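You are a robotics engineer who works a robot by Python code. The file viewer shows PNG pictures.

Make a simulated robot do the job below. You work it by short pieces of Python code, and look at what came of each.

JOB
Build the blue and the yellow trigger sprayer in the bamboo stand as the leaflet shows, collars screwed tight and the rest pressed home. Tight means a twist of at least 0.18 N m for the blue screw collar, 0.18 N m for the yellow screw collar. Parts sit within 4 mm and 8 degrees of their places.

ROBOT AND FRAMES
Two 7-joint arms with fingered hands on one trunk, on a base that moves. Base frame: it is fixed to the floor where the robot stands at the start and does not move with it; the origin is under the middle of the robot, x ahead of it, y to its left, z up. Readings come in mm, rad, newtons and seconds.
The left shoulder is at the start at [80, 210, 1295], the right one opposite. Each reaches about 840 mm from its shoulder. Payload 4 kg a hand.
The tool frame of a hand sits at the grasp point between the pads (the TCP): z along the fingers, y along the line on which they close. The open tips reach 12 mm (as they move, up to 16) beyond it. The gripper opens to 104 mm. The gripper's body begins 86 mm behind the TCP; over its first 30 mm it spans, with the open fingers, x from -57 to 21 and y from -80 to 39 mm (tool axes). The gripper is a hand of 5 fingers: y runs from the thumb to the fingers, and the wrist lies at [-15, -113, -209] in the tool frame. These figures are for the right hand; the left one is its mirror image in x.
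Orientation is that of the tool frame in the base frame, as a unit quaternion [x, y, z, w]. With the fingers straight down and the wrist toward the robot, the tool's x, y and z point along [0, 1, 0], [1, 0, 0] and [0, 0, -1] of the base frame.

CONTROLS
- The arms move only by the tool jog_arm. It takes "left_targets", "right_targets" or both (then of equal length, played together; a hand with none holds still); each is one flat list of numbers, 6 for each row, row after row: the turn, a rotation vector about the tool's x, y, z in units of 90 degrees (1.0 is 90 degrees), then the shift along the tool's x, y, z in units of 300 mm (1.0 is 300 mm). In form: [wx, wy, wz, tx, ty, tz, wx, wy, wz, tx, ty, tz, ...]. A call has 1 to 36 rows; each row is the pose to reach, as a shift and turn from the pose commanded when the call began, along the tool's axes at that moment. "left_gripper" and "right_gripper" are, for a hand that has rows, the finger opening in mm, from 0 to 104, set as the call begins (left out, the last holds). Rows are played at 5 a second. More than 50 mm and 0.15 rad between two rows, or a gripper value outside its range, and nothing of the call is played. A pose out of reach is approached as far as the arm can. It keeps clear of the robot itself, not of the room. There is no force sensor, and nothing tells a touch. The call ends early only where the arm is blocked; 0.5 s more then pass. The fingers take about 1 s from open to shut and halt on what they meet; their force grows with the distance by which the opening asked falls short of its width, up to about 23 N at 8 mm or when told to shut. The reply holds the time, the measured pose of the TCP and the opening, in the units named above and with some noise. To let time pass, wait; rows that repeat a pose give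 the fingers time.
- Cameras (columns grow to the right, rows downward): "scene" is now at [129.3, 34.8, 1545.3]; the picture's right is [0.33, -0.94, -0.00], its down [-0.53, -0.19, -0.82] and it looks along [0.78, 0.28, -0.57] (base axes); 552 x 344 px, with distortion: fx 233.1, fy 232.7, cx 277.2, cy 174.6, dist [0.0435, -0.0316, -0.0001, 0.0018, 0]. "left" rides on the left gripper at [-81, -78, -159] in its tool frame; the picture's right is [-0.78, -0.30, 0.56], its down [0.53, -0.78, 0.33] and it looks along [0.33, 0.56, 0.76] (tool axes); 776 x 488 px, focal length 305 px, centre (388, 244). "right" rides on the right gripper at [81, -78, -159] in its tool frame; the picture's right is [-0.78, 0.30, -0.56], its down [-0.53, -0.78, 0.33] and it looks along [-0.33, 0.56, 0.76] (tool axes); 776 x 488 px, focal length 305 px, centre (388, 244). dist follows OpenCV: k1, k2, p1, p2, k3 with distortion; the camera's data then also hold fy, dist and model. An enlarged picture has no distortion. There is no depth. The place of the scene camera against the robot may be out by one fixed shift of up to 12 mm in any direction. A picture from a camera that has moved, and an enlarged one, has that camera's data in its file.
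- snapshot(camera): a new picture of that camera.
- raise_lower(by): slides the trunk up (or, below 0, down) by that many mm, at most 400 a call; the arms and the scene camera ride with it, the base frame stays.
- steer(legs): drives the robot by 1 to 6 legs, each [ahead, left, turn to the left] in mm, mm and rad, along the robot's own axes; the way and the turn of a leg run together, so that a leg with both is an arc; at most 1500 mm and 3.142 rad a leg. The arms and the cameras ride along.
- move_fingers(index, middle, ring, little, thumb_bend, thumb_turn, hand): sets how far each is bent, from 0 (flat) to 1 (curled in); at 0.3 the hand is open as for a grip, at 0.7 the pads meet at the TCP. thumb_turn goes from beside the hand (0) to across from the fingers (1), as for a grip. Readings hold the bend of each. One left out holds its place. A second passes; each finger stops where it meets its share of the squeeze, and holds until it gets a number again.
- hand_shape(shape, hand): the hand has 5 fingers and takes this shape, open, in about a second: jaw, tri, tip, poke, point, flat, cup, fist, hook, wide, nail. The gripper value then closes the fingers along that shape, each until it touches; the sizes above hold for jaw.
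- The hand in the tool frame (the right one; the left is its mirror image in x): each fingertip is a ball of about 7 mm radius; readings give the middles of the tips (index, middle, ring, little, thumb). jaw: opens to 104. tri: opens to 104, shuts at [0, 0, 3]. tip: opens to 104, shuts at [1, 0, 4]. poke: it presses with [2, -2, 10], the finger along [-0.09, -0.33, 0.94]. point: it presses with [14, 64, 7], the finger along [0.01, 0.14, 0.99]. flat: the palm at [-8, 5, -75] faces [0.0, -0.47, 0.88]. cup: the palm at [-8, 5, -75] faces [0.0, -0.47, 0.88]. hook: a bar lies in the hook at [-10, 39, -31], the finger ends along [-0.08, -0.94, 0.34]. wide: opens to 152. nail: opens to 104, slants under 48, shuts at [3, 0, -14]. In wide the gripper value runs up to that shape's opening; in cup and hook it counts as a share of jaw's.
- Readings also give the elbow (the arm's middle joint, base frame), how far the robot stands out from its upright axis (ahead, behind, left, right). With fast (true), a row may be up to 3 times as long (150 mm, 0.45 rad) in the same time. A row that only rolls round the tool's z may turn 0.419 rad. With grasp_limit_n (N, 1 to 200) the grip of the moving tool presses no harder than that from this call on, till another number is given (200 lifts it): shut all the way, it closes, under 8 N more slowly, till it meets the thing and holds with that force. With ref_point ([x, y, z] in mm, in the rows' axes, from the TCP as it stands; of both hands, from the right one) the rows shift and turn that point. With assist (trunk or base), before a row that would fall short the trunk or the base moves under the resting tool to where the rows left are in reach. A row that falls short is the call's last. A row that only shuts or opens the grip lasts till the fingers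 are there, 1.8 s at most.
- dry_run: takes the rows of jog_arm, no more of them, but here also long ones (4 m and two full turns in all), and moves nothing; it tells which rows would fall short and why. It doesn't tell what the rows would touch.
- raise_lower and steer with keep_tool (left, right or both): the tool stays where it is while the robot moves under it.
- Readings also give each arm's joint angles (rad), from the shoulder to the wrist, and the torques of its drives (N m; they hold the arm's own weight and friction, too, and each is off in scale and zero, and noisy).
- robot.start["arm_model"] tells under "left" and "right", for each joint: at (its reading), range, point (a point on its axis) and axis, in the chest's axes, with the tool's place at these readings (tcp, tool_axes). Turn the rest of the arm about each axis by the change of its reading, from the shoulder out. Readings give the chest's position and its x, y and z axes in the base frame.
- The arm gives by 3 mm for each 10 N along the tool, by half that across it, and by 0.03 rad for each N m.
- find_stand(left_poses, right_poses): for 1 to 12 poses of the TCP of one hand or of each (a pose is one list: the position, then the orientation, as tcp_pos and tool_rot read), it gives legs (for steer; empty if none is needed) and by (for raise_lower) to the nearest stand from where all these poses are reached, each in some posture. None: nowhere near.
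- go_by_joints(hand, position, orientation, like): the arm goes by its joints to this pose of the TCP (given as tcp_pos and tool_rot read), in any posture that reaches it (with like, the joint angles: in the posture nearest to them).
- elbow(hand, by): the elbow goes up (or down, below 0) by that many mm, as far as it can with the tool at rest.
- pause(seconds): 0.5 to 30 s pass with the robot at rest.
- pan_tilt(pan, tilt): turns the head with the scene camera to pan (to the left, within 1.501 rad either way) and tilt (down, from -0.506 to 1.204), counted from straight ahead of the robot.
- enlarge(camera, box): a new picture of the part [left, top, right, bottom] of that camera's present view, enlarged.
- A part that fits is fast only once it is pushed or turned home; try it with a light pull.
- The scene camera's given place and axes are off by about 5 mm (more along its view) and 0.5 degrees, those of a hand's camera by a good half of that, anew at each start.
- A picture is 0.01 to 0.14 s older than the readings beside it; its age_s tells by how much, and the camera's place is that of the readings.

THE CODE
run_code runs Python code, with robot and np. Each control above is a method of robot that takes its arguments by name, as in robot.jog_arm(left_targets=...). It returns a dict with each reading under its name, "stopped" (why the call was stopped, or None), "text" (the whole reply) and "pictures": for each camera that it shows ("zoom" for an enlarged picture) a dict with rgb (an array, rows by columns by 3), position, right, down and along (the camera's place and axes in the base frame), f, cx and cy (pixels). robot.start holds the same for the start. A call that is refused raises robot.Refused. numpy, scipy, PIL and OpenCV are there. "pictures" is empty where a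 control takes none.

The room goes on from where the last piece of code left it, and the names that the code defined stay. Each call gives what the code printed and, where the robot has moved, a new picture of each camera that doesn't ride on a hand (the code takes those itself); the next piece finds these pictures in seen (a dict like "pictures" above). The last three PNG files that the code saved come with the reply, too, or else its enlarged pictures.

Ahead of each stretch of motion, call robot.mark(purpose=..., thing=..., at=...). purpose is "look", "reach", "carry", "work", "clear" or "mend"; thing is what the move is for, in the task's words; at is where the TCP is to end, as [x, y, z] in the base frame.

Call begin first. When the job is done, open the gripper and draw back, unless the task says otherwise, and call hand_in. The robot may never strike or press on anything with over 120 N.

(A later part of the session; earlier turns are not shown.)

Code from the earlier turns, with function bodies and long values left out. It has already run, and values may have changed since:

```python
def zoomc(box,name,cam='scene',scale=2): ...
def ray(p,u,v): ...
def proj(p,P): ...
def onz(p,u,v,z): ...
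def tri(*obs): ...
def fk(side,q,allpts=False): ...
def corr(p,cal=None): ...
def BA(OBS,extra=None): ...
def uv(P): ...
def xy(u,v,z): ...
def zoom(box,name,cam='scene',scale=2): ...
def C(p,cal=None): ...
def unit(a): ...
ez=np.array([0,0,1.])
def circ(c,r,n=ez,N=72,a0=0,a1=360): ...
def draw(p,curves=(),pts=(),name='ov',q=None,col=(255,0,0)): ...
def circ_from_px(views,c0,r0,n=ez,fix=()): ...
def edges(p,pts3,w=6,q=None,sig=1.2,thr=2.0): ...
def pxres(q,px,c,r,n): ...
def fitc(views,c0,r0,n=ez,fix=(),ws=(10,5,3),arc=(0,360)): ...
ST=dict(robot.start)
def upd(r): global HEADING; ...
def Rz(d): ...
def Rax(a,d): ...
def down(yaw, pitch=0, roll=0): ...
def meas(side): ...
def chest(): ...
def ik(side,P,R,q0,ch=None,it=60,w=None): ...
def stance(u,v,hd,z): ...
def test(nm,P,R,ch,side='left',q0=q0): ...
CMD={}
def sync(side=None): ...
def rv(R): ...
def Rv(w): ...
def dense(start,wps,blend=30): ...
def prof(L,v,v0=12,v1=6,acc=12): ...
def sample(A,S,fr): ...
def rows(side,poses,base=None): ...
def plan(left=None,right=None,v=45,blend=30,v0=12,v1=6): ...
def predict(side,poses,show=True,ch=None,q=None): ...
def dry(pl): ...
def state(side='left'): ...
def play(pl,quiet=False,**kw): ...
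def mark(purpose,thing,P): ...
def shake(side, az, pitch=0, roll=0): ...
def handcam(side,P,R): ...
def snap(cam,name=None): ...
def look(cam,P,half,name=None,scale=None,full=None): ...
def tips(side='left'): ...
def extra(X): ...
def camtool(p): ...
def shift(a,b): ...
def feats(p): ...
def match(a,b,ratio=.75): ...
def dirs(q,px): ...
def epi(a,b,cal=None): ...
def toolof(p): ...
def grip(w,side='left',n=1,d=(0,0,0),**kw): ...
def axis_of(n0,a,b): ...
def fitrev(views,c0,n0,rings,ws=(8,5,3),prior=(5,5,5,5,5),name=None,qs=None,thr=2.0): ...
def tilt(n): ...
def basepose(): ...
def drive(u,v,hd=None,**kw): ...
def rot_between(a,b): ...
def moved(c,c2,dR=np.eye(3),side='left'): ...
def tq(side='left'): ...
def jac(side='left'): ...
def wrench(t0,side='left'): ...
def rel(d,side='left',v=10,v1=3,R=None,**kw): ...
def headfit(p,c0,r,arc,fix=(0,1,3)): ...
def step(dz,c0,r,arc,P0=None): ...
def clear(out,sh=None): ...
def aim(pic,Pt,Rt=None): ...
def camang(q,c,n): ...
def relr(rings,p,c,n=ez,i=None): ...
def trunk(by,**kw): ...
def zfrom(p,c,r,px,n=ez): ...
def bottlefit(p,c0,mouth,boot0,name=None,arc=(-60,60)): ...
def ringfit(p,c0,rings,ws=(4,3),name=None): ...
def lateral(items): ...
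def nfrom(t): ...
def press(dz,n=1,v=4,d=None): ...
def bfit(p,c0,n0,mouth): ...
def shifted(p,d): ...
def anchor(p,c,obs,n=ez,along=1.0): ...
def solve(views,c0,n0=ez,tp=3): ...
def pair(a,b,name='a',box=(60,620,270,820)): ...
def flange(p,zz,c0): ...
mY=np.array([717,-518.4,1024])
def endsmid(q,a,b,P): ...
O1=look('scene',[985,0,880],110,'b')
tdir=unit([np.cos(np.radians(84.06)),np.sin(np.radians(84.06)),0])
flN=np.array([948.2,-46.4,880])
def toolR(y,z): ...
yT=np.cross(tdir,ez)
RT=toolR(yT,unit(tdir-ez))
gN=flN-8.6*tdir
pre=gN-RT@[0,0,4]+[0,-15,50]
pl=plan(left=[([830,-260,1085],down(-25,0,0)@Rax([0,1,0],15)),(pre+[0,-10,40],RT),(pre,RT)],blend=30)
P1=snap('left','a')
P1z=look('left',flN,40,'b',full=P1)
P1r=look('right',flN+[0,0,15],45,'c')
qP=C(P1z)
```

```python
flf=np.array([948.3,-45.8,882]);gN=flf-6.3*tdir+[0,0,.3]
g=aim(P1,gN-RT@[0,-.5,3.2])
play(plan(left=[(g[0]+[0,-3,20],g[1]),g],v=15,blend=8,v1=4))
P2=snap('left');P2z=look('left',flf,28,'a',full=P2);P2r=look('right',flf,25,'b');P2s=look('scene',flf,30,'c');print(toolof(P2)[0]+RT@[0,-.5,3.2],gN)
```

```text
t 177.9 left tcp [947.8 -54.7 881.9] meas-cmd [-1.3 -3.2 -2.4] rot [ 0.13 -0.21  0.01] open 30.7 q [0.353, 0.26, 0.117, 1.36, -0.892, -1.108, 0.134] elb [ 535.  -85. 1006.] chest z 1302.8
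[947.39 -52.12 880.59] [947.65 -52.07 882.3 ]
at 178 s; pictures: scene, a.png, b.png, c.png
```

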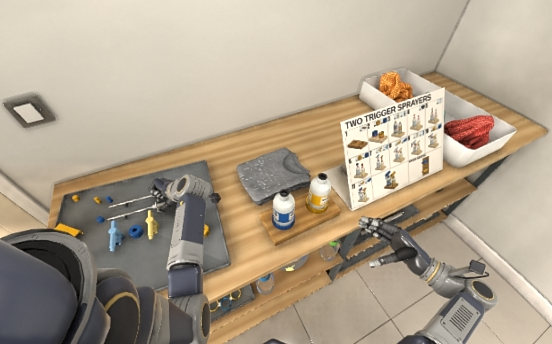

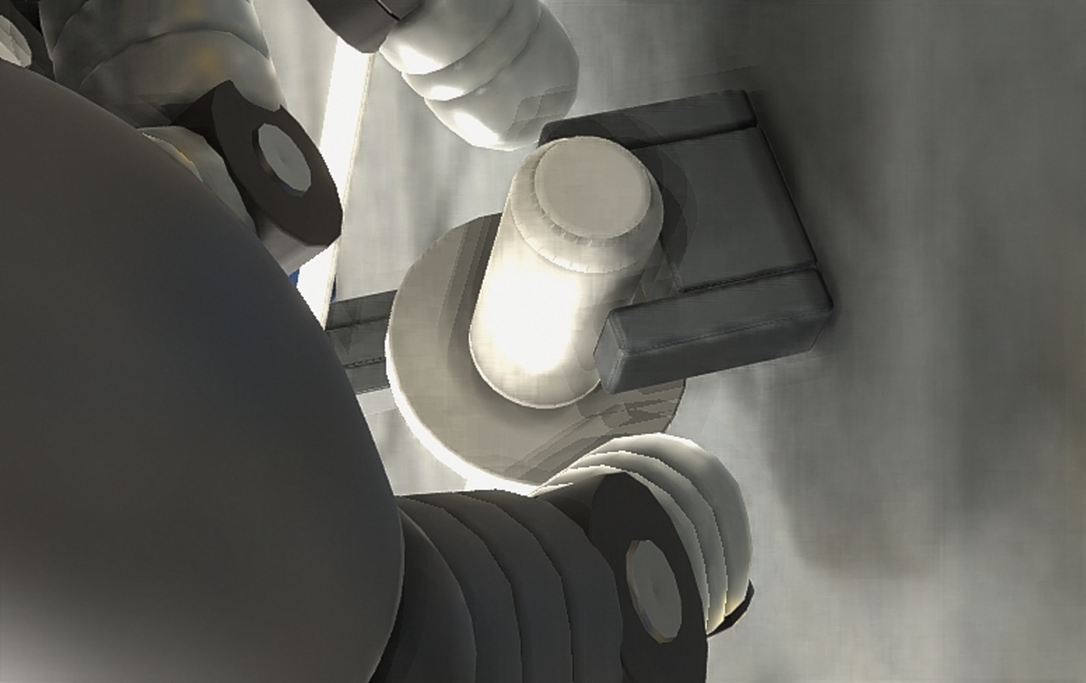

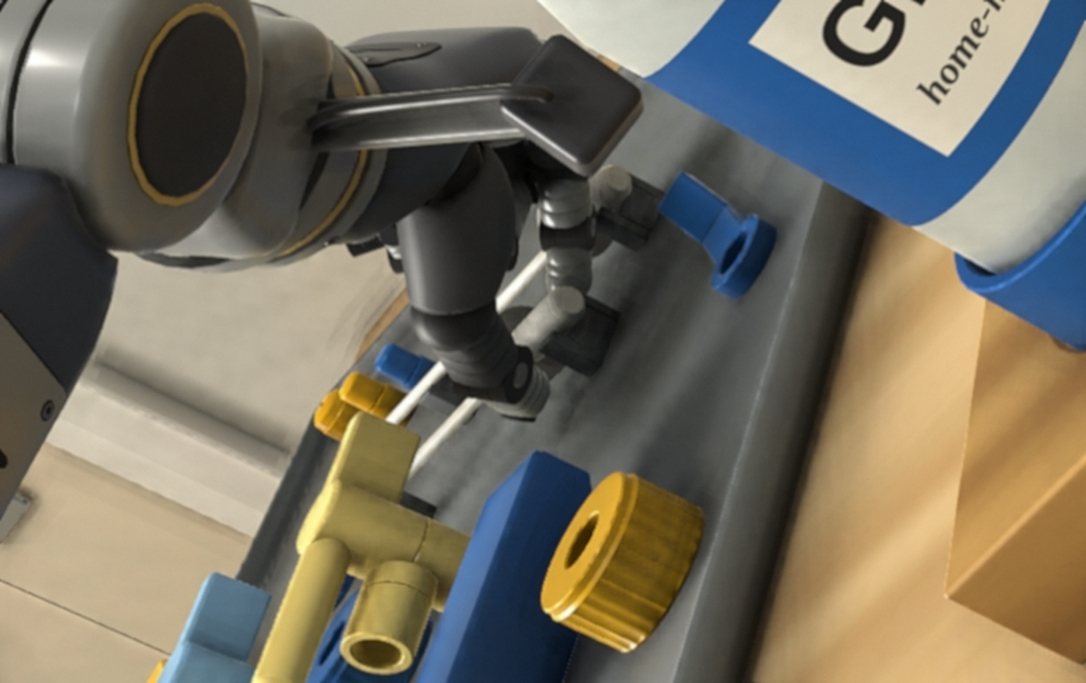

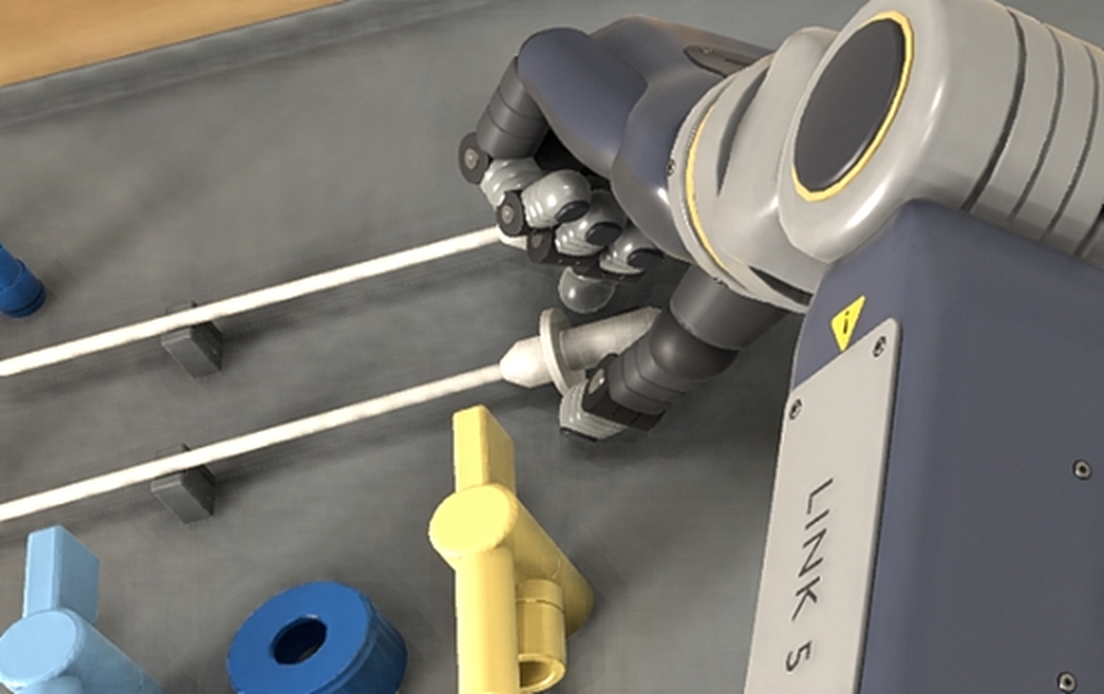

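```python
P,R=toolof(P2);tp=P+np.array(ST['left_fingertips'])[[0,4]]@R.T;mid=tp.mean(0)
for zz in (881,882,883,884):
    fl,e=circ_from_px([(P2z,[(500,213),(450,232),(400,285),(390,370),(430,440),(490,475),(540,483),(670,425),(685,385)])],[948,-46,zz],12.6,n=tdir,fix=(2,))
    d=mid-fl[:3];print(zz,fl,round(e,2),'tips rel flange (along,across,up)',(np.array([d@tdir,d@yT,d[2]])).round(1))
print(proj(C(P2z),tp))
qs=C(P2s);a=onz(qs,560,352,882);b=onz(qs,586,350,882);print((b-a)@tdir)
```

```text
881 [950.62 -41.94 881.    12.97] 0.15 tips rel flange (along,across,up) [-10.6  -2.7  -0.3]
882 [948.85 -45.03 882.    12.74] 0.15 tips rel flange (along,across,up) [-7.4 -1.3 -1.3]
883 [947.08 -48.11 883.    12.5 ] 0.15 tips rel flange (along,across,up) [-4.1  0.1 -2.3]
884 [945.31 -51.2  884.    12.27] 0.15 tips rel flange (along,across,up) [-0.9  1.6 -3.3]
[[489.36  85.05]
 [667.55 573.62]]
-6.78819744440766
at 178 s; pictures: none, as the robot has not moved
```

```python
rel(yT*.8+[0,0,1.7],v=2,quiet=True)
grip(0,grasp_limit_n=12);print(ST['left_fingertips'])
P3=snap('left');P3z=look('left',flf,28,'a',full=P3)
mark('carry','dip tube',[717,-518,1037])
rel([0,0,25],v=8,v1=6)
P4=snap('left');P4z=look('left',flf+[0,0,25],40,'b',full=P4);P4s=look('scene',flf+[0,50,25],80,'c')
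```

```text
t 180.5 left tcp [949.9 -53.4 886. ] meas-cmd [ 0.1 -1.9  0. ] rot [-0.02 -0.19  0.02] open 7.7 q [0.353, 0.262, 0.117, 1.367, -0.888, -1.115, 0.127] elb [ 532.  -84. 1009.] chest z 1302.7
[[-3.3, 1.5, 2.0], [9.0, -3.7, -54.6], [24.8, -7.8, -61.5], [35.8, -7.7, -66.9], [1.4, -12.7, 1.9]]
t 181.7 left tcp [950.3 -53.6 910.9] meas-cmd [ 0.4 -2.1 -0.1] rot [-0.04 -0.34 -0.05] open 3.9 q [0.351, 0.278, 0.119, 1.435, -0.86, -1.168, 0.056] elb [ 539.  -89. 1010.] chest z 1302.8
at 182 s; pictures: scene, a.png, b.png, c.png
```

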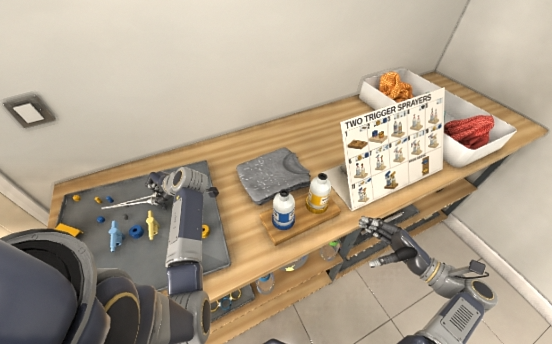

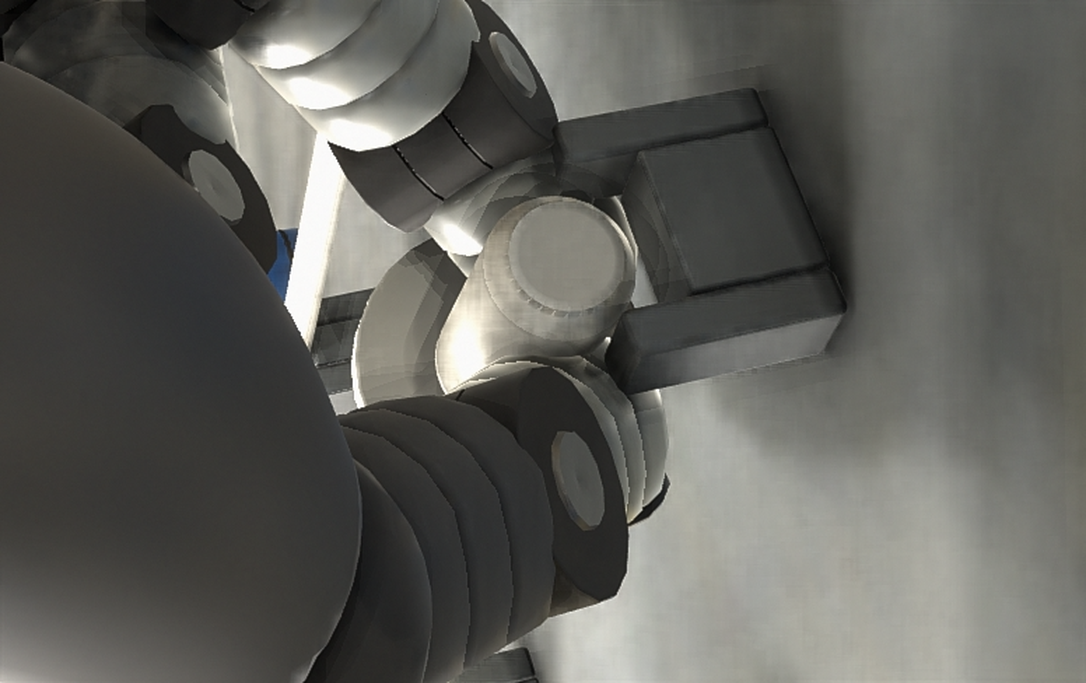

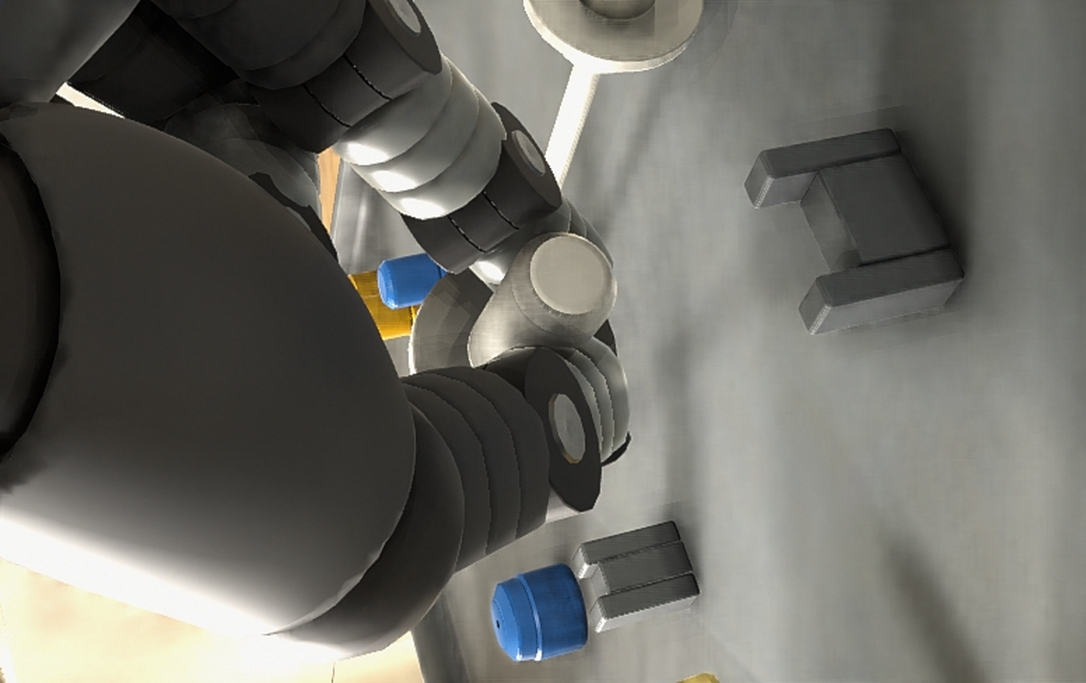

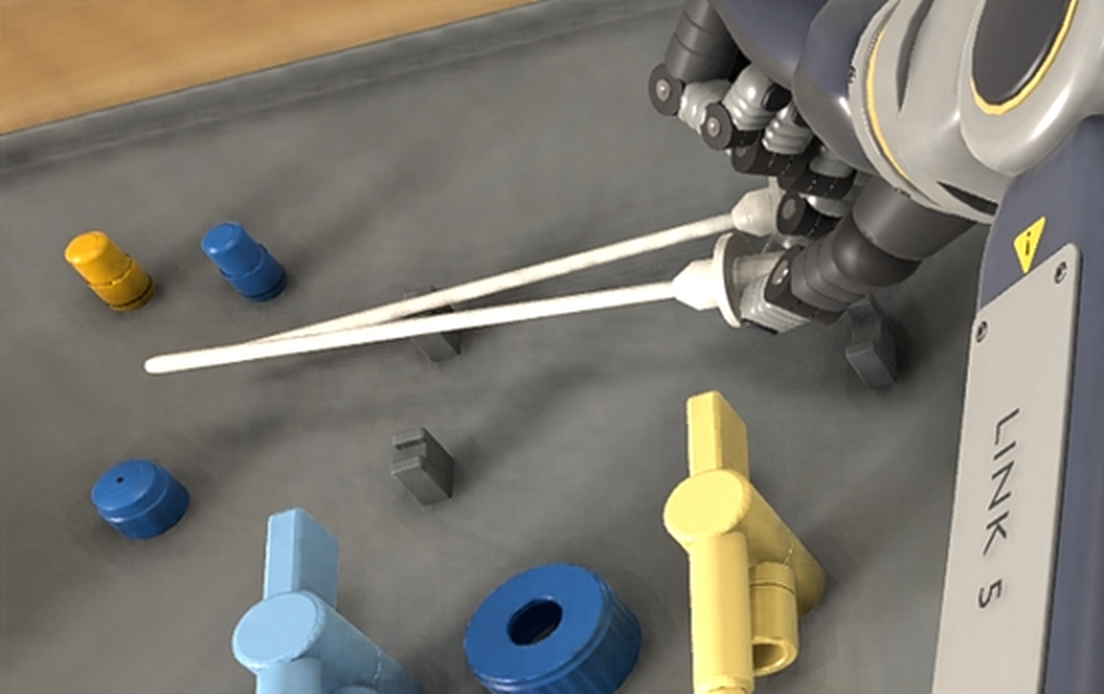

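```python
print(ST['left_fingertips'],ST['left_opening'],ST['left_bend'])
P5z=look('left',flf+[0,0,27],20,'a');P5r=look('right',flf+[0,40,27],60,'b');P5s=look('scene',flf+[0,0,25],25,'c')
```

```text
[[-2.8, 0.7, 2.5], [9.5, -3.3, -57.1], [25.6, -5.0, -64.6], [36.4, -5.4, -69.7], [2.2, -12.8, 2.3]] 3.9 [0.71, 1.0, 1.0, 1.0, 0.64, 1.0]
at 182 s; pictures: a.png, b.png, c.png
```

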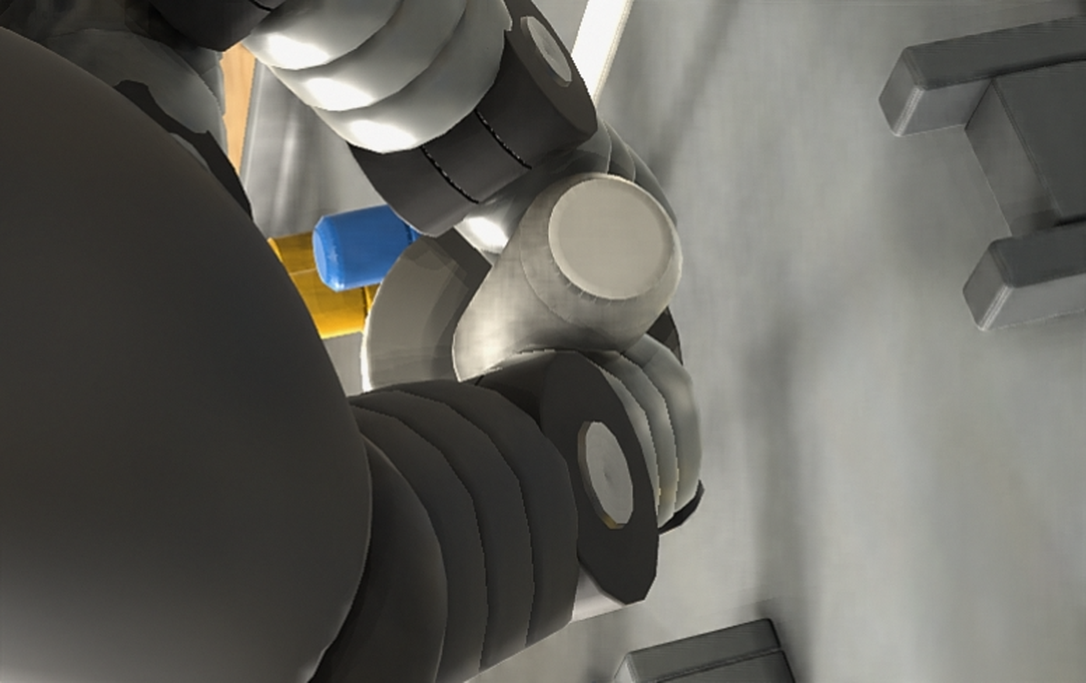

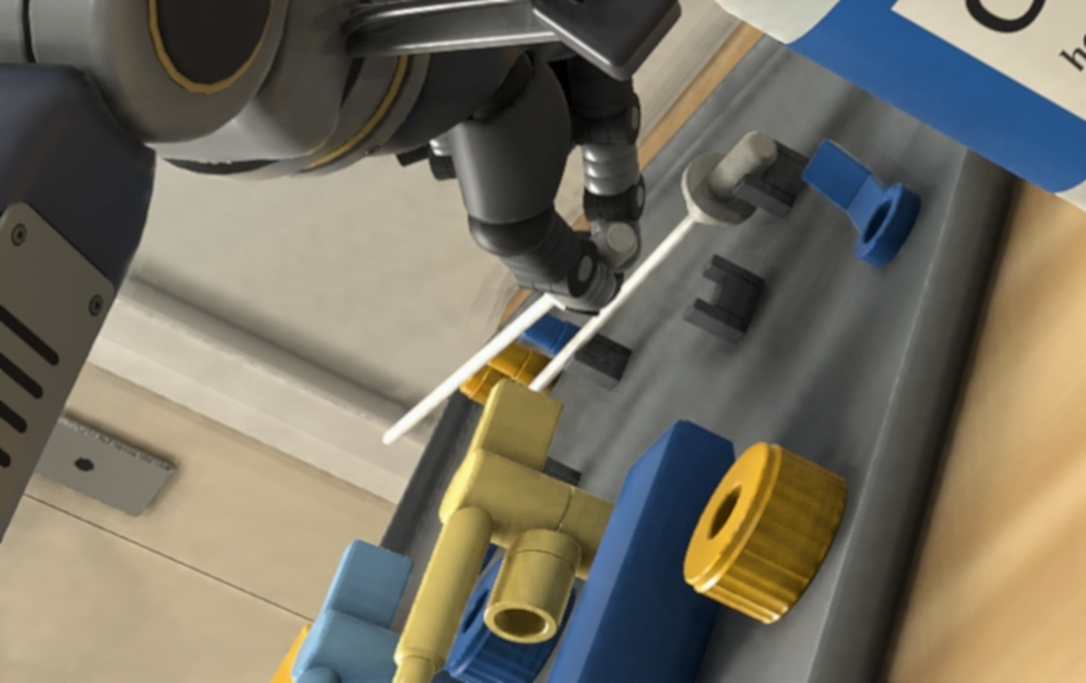

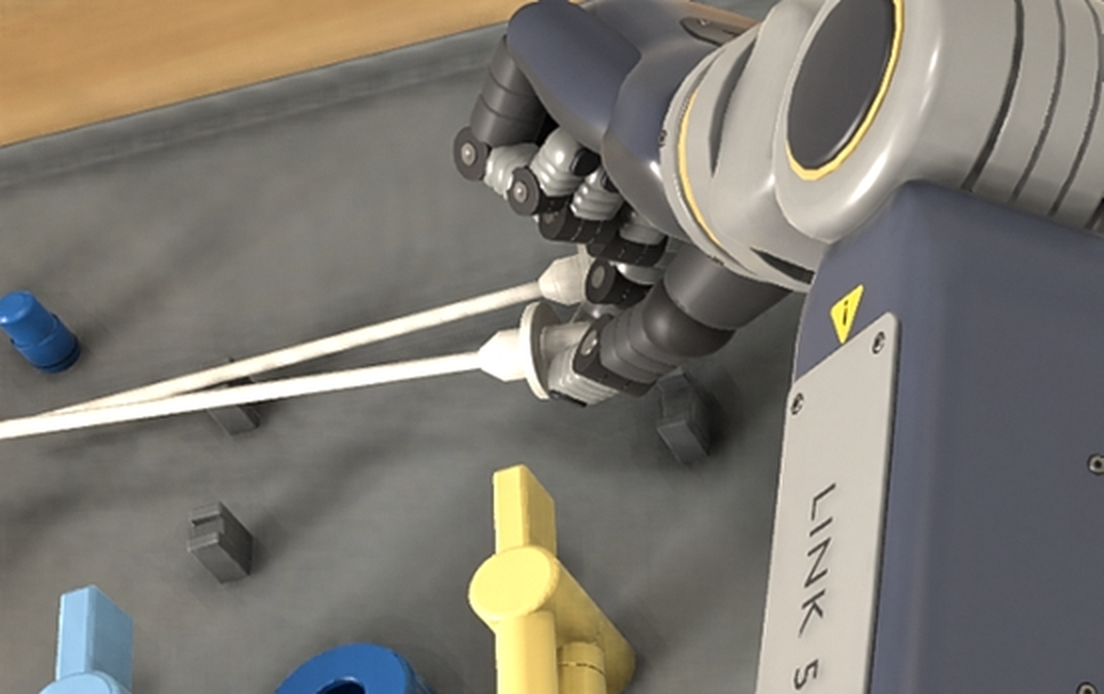

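```python
import inspect, os
names=['upd','meas','sync','chest','state','tips','down','shake','toolR','Rz','Rax','rv','unit','rot_between','nfrom','tilt','plan','play','predict','dry','ik','test','stance','clear','rel','grip','press','tq','wrench','moved','aim','trunk','drive','mark','snap','zoom','look','pair','C','toolof','proj','ray','onz','tri','circ','draw','circ_from_px','fitc','fitrev','relr','camang','ringfit','lateral','anchor','solve','endsmid']
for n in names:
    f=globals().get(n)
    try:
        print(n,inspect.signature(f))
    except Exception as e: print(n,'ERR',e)
print(os.getcwd())
state(); print(tips())
```

```text
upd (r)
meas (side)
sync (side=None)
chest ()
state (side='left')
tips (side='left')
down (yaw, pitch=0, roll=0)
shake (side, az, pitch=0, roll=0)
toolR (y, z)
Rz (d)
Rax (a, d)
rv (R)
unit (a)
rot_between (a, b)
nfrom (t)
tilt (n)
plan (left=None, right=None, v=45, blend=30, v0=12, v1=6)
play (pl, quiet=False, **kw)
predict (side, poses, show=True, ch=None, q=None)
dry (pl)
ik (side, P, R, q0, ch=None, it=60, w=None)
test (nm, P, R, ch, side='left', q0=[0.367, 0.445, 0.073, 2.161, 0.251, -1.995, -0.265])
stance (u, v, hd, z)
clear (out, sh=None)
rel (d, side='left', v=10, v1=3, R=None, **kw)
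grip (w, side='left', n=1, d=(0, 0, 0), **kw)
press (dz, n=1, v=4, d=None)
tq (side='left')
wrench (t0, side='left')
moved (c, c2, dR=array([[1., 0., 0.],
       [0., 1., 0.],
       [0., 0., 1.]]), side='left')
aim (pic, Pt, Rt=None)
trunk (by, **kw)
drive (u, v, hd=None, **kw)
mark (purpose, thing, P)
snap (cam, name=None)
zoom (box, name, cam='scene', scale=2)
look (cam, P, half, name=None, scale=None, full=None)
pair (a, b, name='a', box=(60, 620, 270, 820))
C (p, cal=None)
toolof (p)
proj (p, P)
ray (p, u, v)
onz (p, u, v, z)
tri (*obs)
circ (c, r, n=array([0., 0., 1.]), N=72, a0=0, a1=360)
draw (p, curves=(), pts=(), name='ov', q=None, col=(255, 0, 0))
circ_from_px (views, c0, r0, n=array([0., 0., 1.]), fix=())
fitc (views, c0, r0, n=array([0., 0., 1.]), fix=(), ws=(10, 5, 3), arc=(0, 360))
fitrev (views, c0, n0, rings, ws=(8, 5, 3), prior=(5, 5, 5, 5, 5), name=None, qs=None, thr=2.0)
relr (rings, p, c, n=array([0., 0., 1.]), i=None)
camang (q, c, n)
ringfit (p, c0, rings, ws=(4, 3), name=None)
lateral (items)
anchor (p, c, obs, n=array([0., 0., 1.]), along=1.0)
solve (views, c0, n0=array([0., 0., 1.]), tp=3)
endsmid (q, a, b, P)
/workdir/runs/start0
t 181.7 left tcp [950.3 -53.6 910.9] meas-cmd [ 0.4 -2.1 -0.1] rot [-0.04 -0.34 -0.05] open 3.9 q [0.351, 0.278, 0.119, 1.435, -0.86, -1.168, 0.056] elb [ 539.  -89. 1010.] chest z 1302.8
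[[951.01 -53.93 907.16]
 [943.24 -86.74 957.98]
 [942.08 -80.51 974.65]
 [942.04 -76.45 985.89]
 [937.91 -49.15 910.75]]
at 182 s; pictures: none, as the robot has not moved
```

```python
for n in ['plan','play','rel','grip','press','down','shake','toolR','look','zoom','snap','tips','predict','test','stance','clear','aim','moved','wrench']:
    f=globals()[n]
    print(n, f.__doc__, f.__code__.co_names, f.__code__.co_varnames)
pl_=snap('left','a')
ps_=look('scene',np.array([950,20,905.]),60,'b')
print(CMD)
```

```text
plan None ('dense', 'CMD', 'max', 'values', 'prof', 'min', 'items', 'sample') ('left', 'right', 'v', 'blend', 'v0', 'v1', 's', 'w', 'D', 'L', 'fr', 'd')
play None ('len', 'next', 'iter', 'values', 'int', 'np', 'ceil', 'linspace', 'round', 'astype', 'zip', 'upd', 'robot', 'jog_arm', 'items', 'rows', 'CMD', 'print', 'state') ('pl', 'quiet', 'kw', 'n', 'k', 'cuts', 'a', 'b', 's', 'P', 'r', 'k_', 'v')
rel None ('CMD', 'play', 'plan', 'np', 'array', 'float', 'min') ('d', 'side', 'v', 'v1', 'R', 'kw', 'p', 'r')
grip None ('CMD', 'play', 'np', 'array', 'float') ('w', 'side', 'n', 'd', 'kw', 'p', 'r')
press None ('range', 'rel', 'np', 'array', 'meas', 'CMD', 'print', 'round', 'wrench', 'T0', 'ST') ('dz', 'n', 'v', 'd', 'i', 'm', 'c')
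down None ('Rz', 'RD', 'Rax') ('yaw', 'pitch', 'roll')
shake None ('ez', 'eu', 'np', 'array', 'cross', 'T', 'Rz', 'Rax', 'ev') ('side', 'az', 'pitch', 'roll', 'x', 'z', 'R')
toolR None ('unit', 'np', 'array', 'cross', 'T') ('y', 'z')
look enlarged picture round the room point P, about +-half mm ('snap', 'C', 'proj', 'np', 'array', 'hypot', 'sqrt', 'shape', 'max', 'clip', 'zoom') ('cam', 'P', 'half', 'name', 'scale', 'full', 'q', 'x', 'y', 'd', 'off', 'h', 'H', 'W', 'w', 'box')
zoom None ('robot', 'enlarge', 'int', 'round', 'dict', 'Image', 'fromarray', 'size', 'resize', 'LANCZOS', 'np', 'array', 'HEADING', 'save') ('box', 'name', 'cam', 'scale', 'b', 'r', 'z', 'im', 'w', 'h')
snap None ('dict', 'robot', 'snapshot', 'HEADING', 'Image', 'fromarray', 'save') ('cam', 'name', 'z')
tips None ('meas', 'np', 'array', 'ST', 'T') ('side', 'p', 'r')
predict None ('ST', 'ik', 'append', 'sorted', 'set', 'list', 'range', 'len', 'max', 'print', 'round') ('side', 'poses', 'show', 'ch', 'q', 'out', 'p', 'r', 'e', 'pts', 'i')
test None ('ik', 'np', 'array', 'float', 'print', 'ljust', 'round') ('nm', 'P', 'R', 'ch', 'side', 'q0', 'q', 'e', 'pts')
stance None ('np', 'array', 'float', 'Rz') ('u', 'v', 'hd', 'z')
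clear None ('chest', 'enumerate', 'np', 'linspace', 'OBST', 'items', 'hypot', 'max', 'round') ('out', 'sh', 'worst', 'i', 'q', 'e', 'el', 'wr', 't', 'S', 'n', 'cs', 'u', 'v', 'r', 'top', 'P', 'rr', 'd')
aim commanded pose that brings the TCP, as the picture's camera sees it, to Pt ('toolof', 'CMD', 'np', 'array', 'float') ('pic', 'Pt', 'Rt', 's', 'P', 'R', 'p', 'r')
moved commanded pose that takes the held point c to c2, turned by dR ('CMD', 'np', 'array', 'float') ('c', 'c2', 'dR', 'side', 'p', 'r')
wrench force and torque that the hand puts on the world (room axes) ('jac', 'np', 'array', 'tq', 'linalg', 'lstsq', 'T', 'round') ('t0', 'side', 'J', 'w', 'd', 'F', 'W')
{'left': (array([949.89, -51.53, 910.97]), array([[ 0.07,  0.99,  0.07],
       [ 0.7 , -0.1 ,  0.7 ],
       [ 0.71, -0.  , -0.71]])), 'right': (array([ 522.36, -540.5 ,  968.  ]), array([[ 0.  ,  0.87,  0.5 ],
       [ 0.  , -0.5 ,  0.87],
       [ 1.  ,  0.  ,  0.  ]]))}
at 182 s; pictures: a.png, b.png
```

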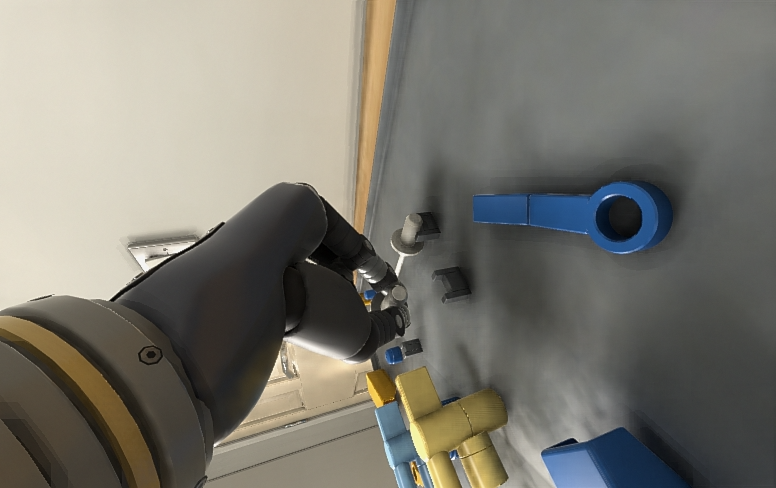

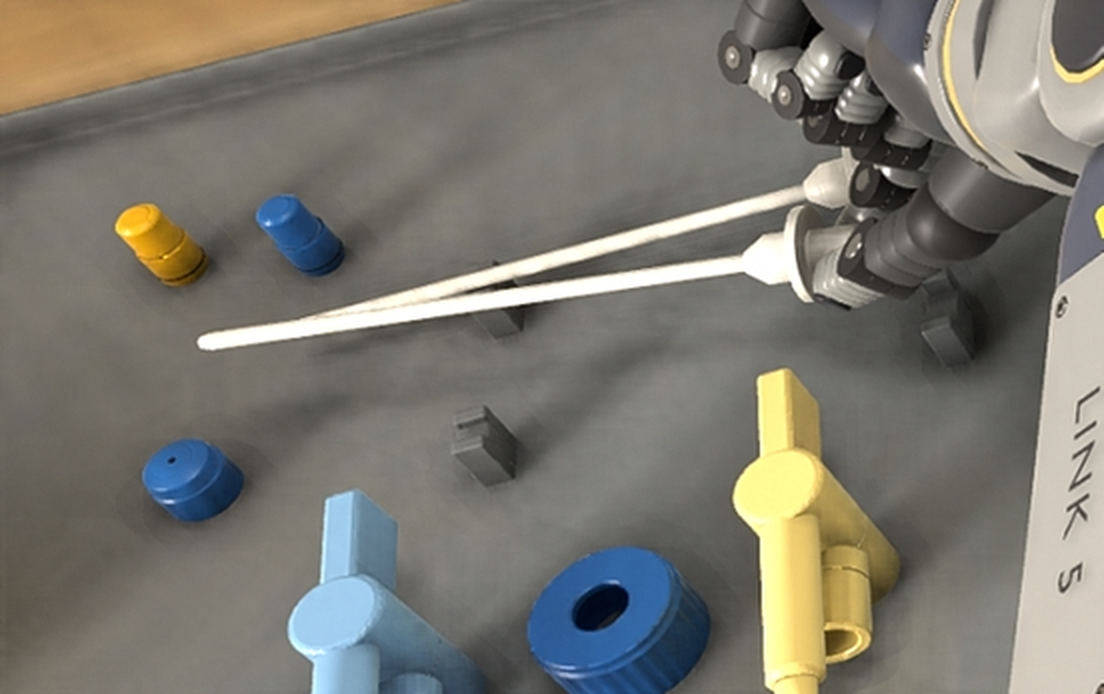

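```python
Z1=zoom([350,255,450,345],'a','left',2)
Z2=look('right',np.array([950,20,905.]),110,'b')
print(Z1['rgb'].shape)
```

```text
(976, 1552, 3)
at 182 s; pictures: a.png, b.png
```

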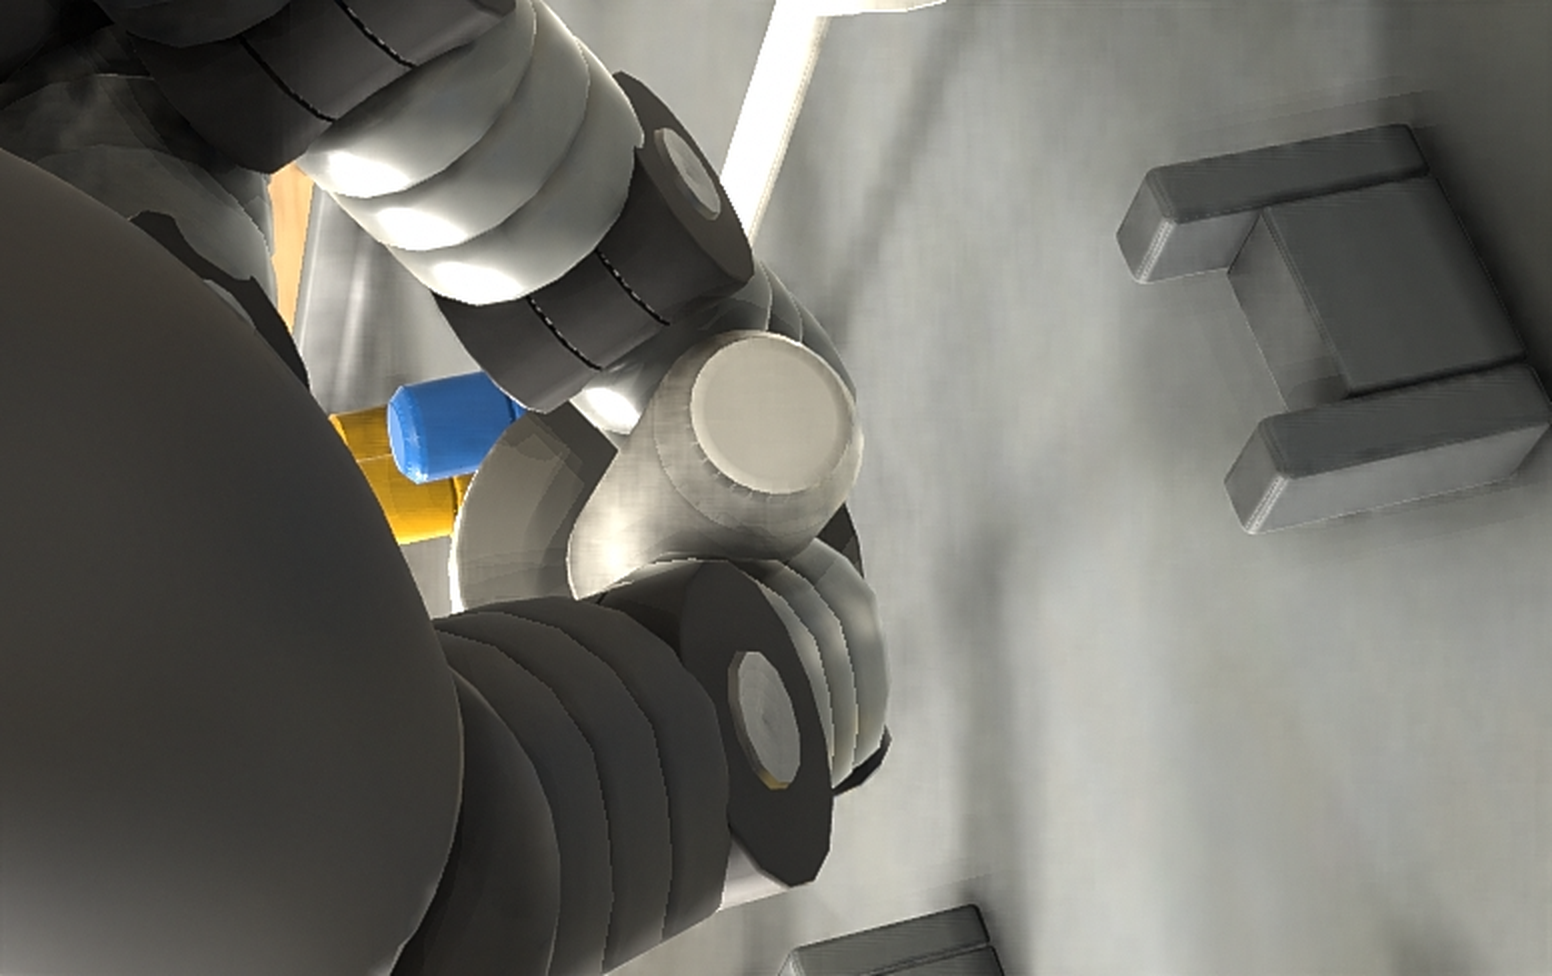

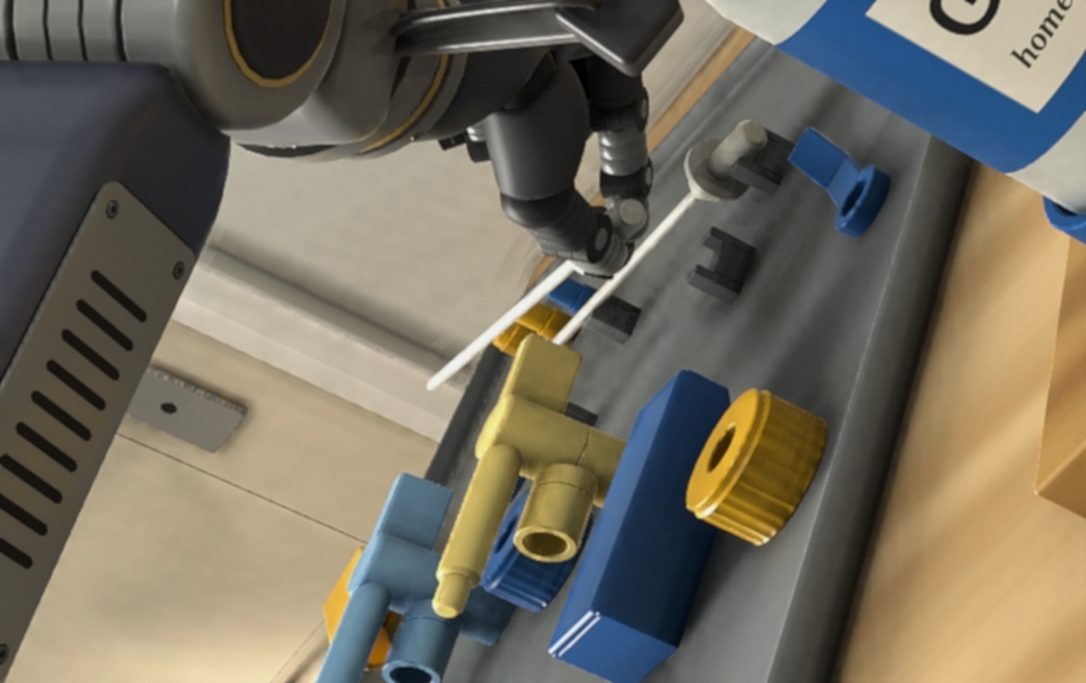

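```python
print(Z2['rgb'].shape, ps_['rgb'].shape)
e1=tri((C(Z1),772,412),(C(Z2),631,213)); print('stub end',e1)
t1=tri((C(Z2),430,387),(C(ps_),200,343)); print('tip',t1)
```

```text
(683, 1086, 3) (694, 1104, 3)
stub end (array([943.53, -64.39, 910.19]), [2.7, 2.7])
tip (array([975.92,  95.62, 920.31]), [0.1, 0.1])
at 182 s; pictures: none, as the robot has not moved
```

```python
q=C(Z1); tp=tips()
cs=[]
for k in (0,4):
    n=unit(tp[k]-q['position']); cs.append(circ(tp[k],7,n))
    print(k,proj(q,tp[k]),np.linalg.norm(tp[k]-q['position']))
print(q['f'],q.keys())
draw(Z1,cs,name='a',q=q)
d0=ray(q,772,412); print(d0, q['position'])
```

```text
0 [716.99 431.97] 197.3339352168729
4 [719.1  679.45] 194.1637379275954
3309.0 dict_keys(['position', 'right', 'down', 'along', 'f', 'cx', 'cy', 'age_s', 'rgb', 'cam', 'head'])
(array([ 852.62, -215.02,  964.71]), array([ 0.5 ,  0.81, -0.31])) [ 852.62 -215.02  964.71]
at 182 s; pictures: a.png
```

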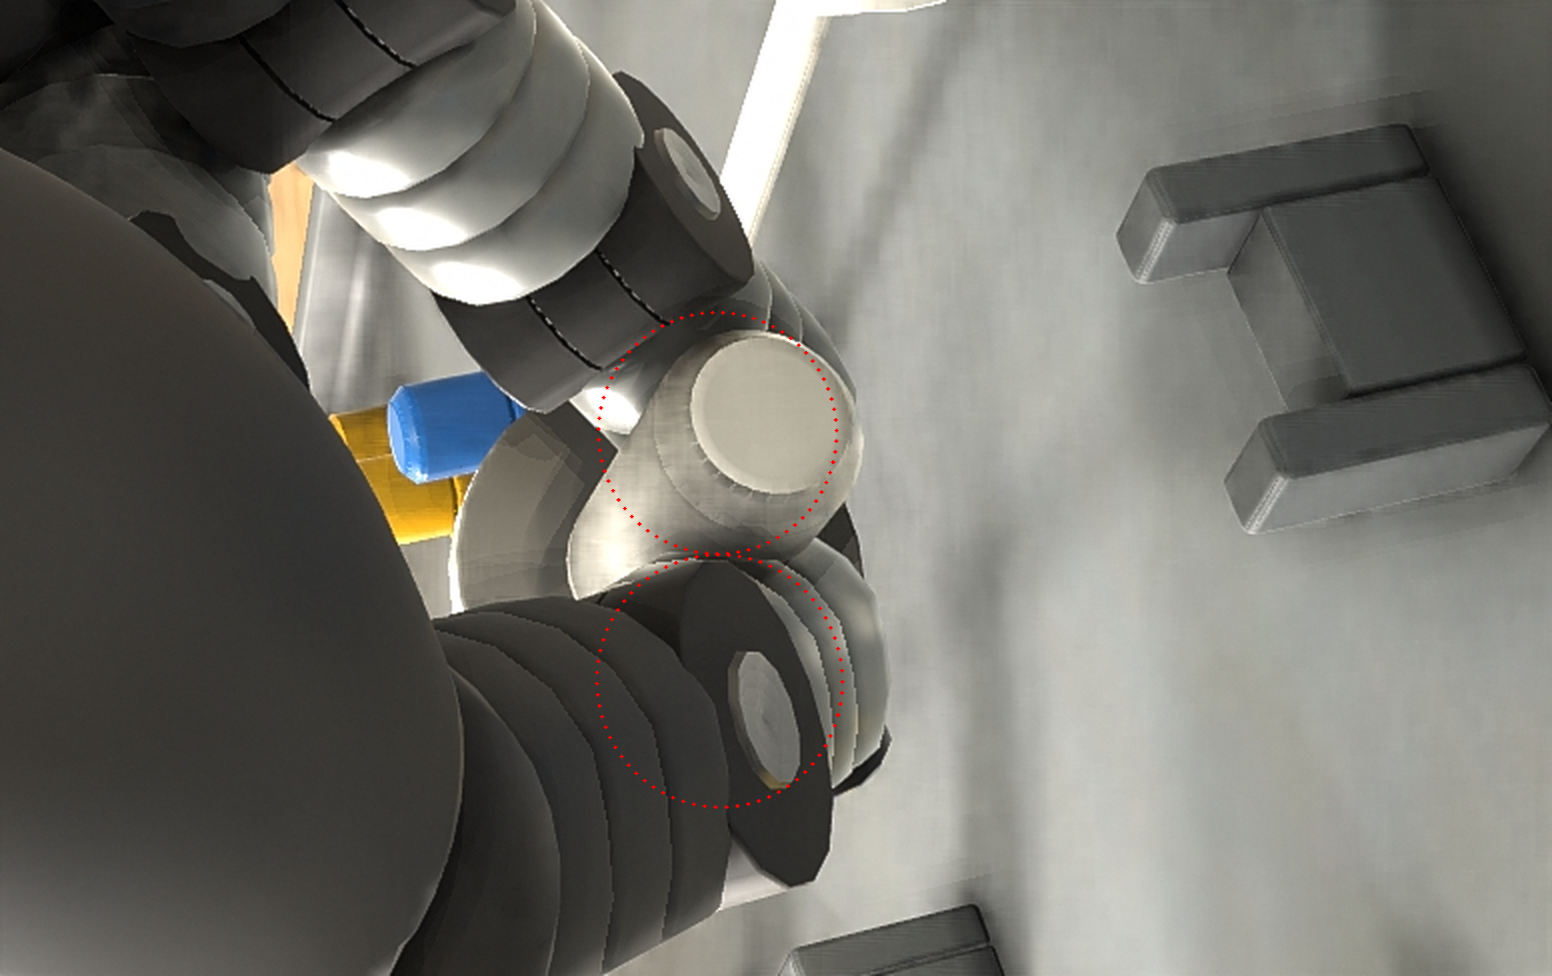

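```python
pm,Rm=meas('left')
eS=q['position']+184.5/np.dot(d0[1],q['along'])*d0[1]; print('end by size',eS)
tS=t1[0]
tdh=unit(tS-eS); print(tdh,np.linalg.norm(tS-eS))
tipT=Rm.T@(tS-pm); dT=Rm.T@tdh; print('tip in tool',tipT,'dir',dT)
R1=rot_between(tdh,-ez)@CMD['left'][1]
print(R1, np.degrees(np.arctan2(R1[1,2],R1[0,2])))
ch=chest(); print(ch)
for yaw in (0,15,30,45,60):
    Rr=Rz(yaw)@R1
    for zt in (1040,878):
        P=np.array([mY[0],mY[1],zt])-Rr@tipT
        test('yaw %d z %d'%(yaw,zt),P,Rr,ch)
```

```text
end by size [945.75 -63.45 907.1 ]
[0.19 0.98 0.08] 162.44264113658053
tip in tool [113.48   9.96 100.24] dir [0.76 0.08 0.65]
[[ 0.06  0.98 -0.2 ]
 [ 0.65 -0.19 -0.74]
 [-0.76 -0.08 -0.64]] -105.17795757977298
(array([ 280.75, -153.74, 1302.8 ]), array([[ 0.71,  0.71,  0.  ],
       [-0.71,  0.71, -0.  ],
       [-0.  , -0.  ,  1.  ]]))
yaw 0 z 1040 err 0 [-0.23  0.7   0.    1.89  0.01 -1.61  1.16] elbow [ 576. -210. 1060.] wrist [ 652. -330. 1325.]
yaw 0 z 878 err 0 [-0.23  0.27  0.    1.77  0.01 -1.07  1.16] elbow [ 515. -111. 1009.] wrist [ 652. -330. 1163.]
yaw 15 z 1040 err 0 [-0.37  0.69 -0.03  1.89 -0.33 -1.65  1.4 ] elbow [ 555. -221. 1060.] wrist [ 606. -353. 1325.]
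yaw 15 z 878 err 0 [-0.32  0.27 -0.09  1.77 -0.36 -1.15  1.59] elbow [ 512. -113. 1009.] wrist [ 606. -353. 1163.]
yaw 30 z 1040 err 0 [-0.45  0.73 -0.11  1.81 -0.6  -1.75  1.65] elbow [ 546. -235. 1067.] wrist [ 567. -388. 1325.]
yaw 30 z 878 err 0 [-0.4   0.33 -0.17  1.7  -0.64 -1.34  1.95] elbow [ 516. -132. 1013.] wrist [ 567. -388. 1163.]
yaw 45 z 1040 err 0 [-0.53  0.81 -0.15  1.66 -0.82 -1.87  1.87] elbow [ 537. -255. 1081.] wrist [ 538. -431. 1325.]
yaw 45 z 878 err 0 [-0.47  0.45 -0.22  1.55 -0.8  -1.57  2.23] elbow [ 522. -165. 1024.] wrist [ 538. -431. 1163.]
yaw 60 z 1040 err 0 [-0.71  0.9   0.02  1.45 -1.09 -1.92  2.03] elbow [ 500. -281. 1101.] wrist [ 521. -480. 1325.]
yaw 60 z 878 err 0 [-0.55  0.59 -0.23  1.34 -0.87 -1.78  2.46] elbow [ 523. -205. 1043.] wrist [ 521. -480. 1163.]
at 182 s; pictures: none, as the robot has not moved
```

```python
from scipy.spatial.transform import Rotation as Rot, Slerp
tipT=Rm.T@(eS+172*tdh-pm); print(tipT)
def slerp(Ra,Rb,f): return Rot.from_rotvec(f*Rot.from_matrix(Rb@Ra.T).as_rotvec()).as_matrix()@Ra
R0=CMD['left'][1]; Rv=Rz(-3)@R1
Pend=np.array([mY[0],mY[1],1042])-Rv@tipT
W=[(np.array([946,-58,975.]),slerp(R0,Rv,0.2)),(np.array([925,-105,1080.]),slerp(R0,Rv,0.6)),(np.array([850,-290,1195.]),Rv),(Pend,Rv)]
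for p,r in W: print(p, p+r@tipT)
out=predict('left',W); print(clear(out))
pl=plan(left=W,v=38); print(len(pl['left'])); dry(pl)
sc=C(snap('scene'))['position']; print(sc)
def segd(a,b,c,d):
    A=np.linspace(a,b,60);B=np.linspace(c,d,60)
    return np.min(np.linalg.norm(A[:,None]-B[None],axis=2))
qq,e,el,wr=out[-1]
print(segd(sc,np.array([mY[0],mY[1],1030]),el,wr),segd(sc,np.array([mY[0],mY[1],1030]),wr,Pend))
print([ (j['range']) for j in robot.start['arm_model']['left']['joints']] if 'joints' in robot.start['arm_model']['left'] else robot.start['arm_model']['left'].keys())
```

```text
[120.74  10.76 106.4 ]
[946. -58. 975.] [973.43  95.12 932.39]
[ 925. -105. 1080.] [942.    -9.81 950.91]
[ 850. -290. 1195.] [ 846.65 -292.26 1033.76]
[ 720.35 -516.14 1203.24] [ 717.  -518.4 1042. ]
  0 err 0 [ 0.42  0.4   0.23  1.65 -0.46 -1.39 -0.23] elb [ 574.  -99. 1019.] wr [ 831. -124. 1173.]
  1 err 0 [ 0.51  0.72  0.47  1.73  0.03 -1.9  -0.25] elb [ 659. -119. 1067.] wr [ 840.  -32. 1290.]
  2 err 0 [ 0.55  0.7   0.12  1.91  0.7  -1.86  0.68] elb [ 655. -102. 1060.] wr [ 792. -101. 1328.]
  3 err 0 [-0.01  0.75 -0.24  1.87  0.18 -1.62  1.25] elb [ 621. -192. 1071.] wr [ 662. -327. 1336.]
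(999, None)
24
24 rows; every row is in reach
left fingertips at the last pose, as now bent (base frame): [[787.0, -414.0, 1202.0], [791.0, -360.0, 1232.0], [790.0, -344.0, 1225.0], [790.0, -333.0, 1220.0], [774.0, -409.0, 1200.0]]
[ 382.36 -216.11 1530.56]
122.37731230193127 110.86046086049164
dict_keys(['at', 'range', 'point', 'axis', 'slides', 'tcp', 'tool_axes'])
at 182 s; pictures: scene
```

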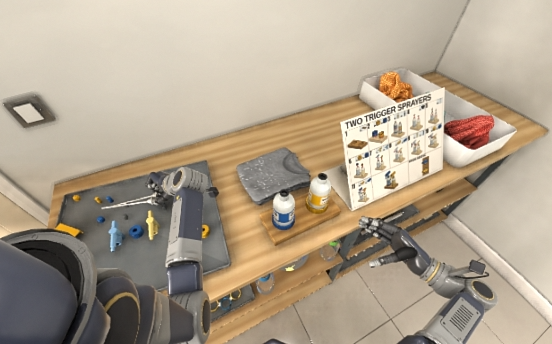

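```python
mark('carry','dip tube (yellow sprayer)',Pend)
play(pl)
print(tips())
Zr=look('right',np.array([mY[0],mY[1],1100.]),130,'a')
Zs=look('scene',np.array([mY[0],mY[1],1070.]),90,'b')
```

```text
t 187.5 left tcp [ 719.8 -517.6 1202.2] meas-cmd [-0.5 -1.5 -1. ] rot [ 0.27  0.03 -0.1 ] open 2.1 q [-0.246, 0.737, 0.052, 1.88, 0.052, -1.649, 1.093] elb [ 580. -219. 1068.] chest z 1301.7
[[ 720.21 -521.14 1201.5 ]
 [ 731.25 -469.42 1232.3 ]
 [ 732.97 -453.17 1225.12]
 [ 735.17 -443.02 1220.86]
 [ 706.31 -514.88 1199.65]]
at 187 s; pictures: scene, a.png, b.png
```

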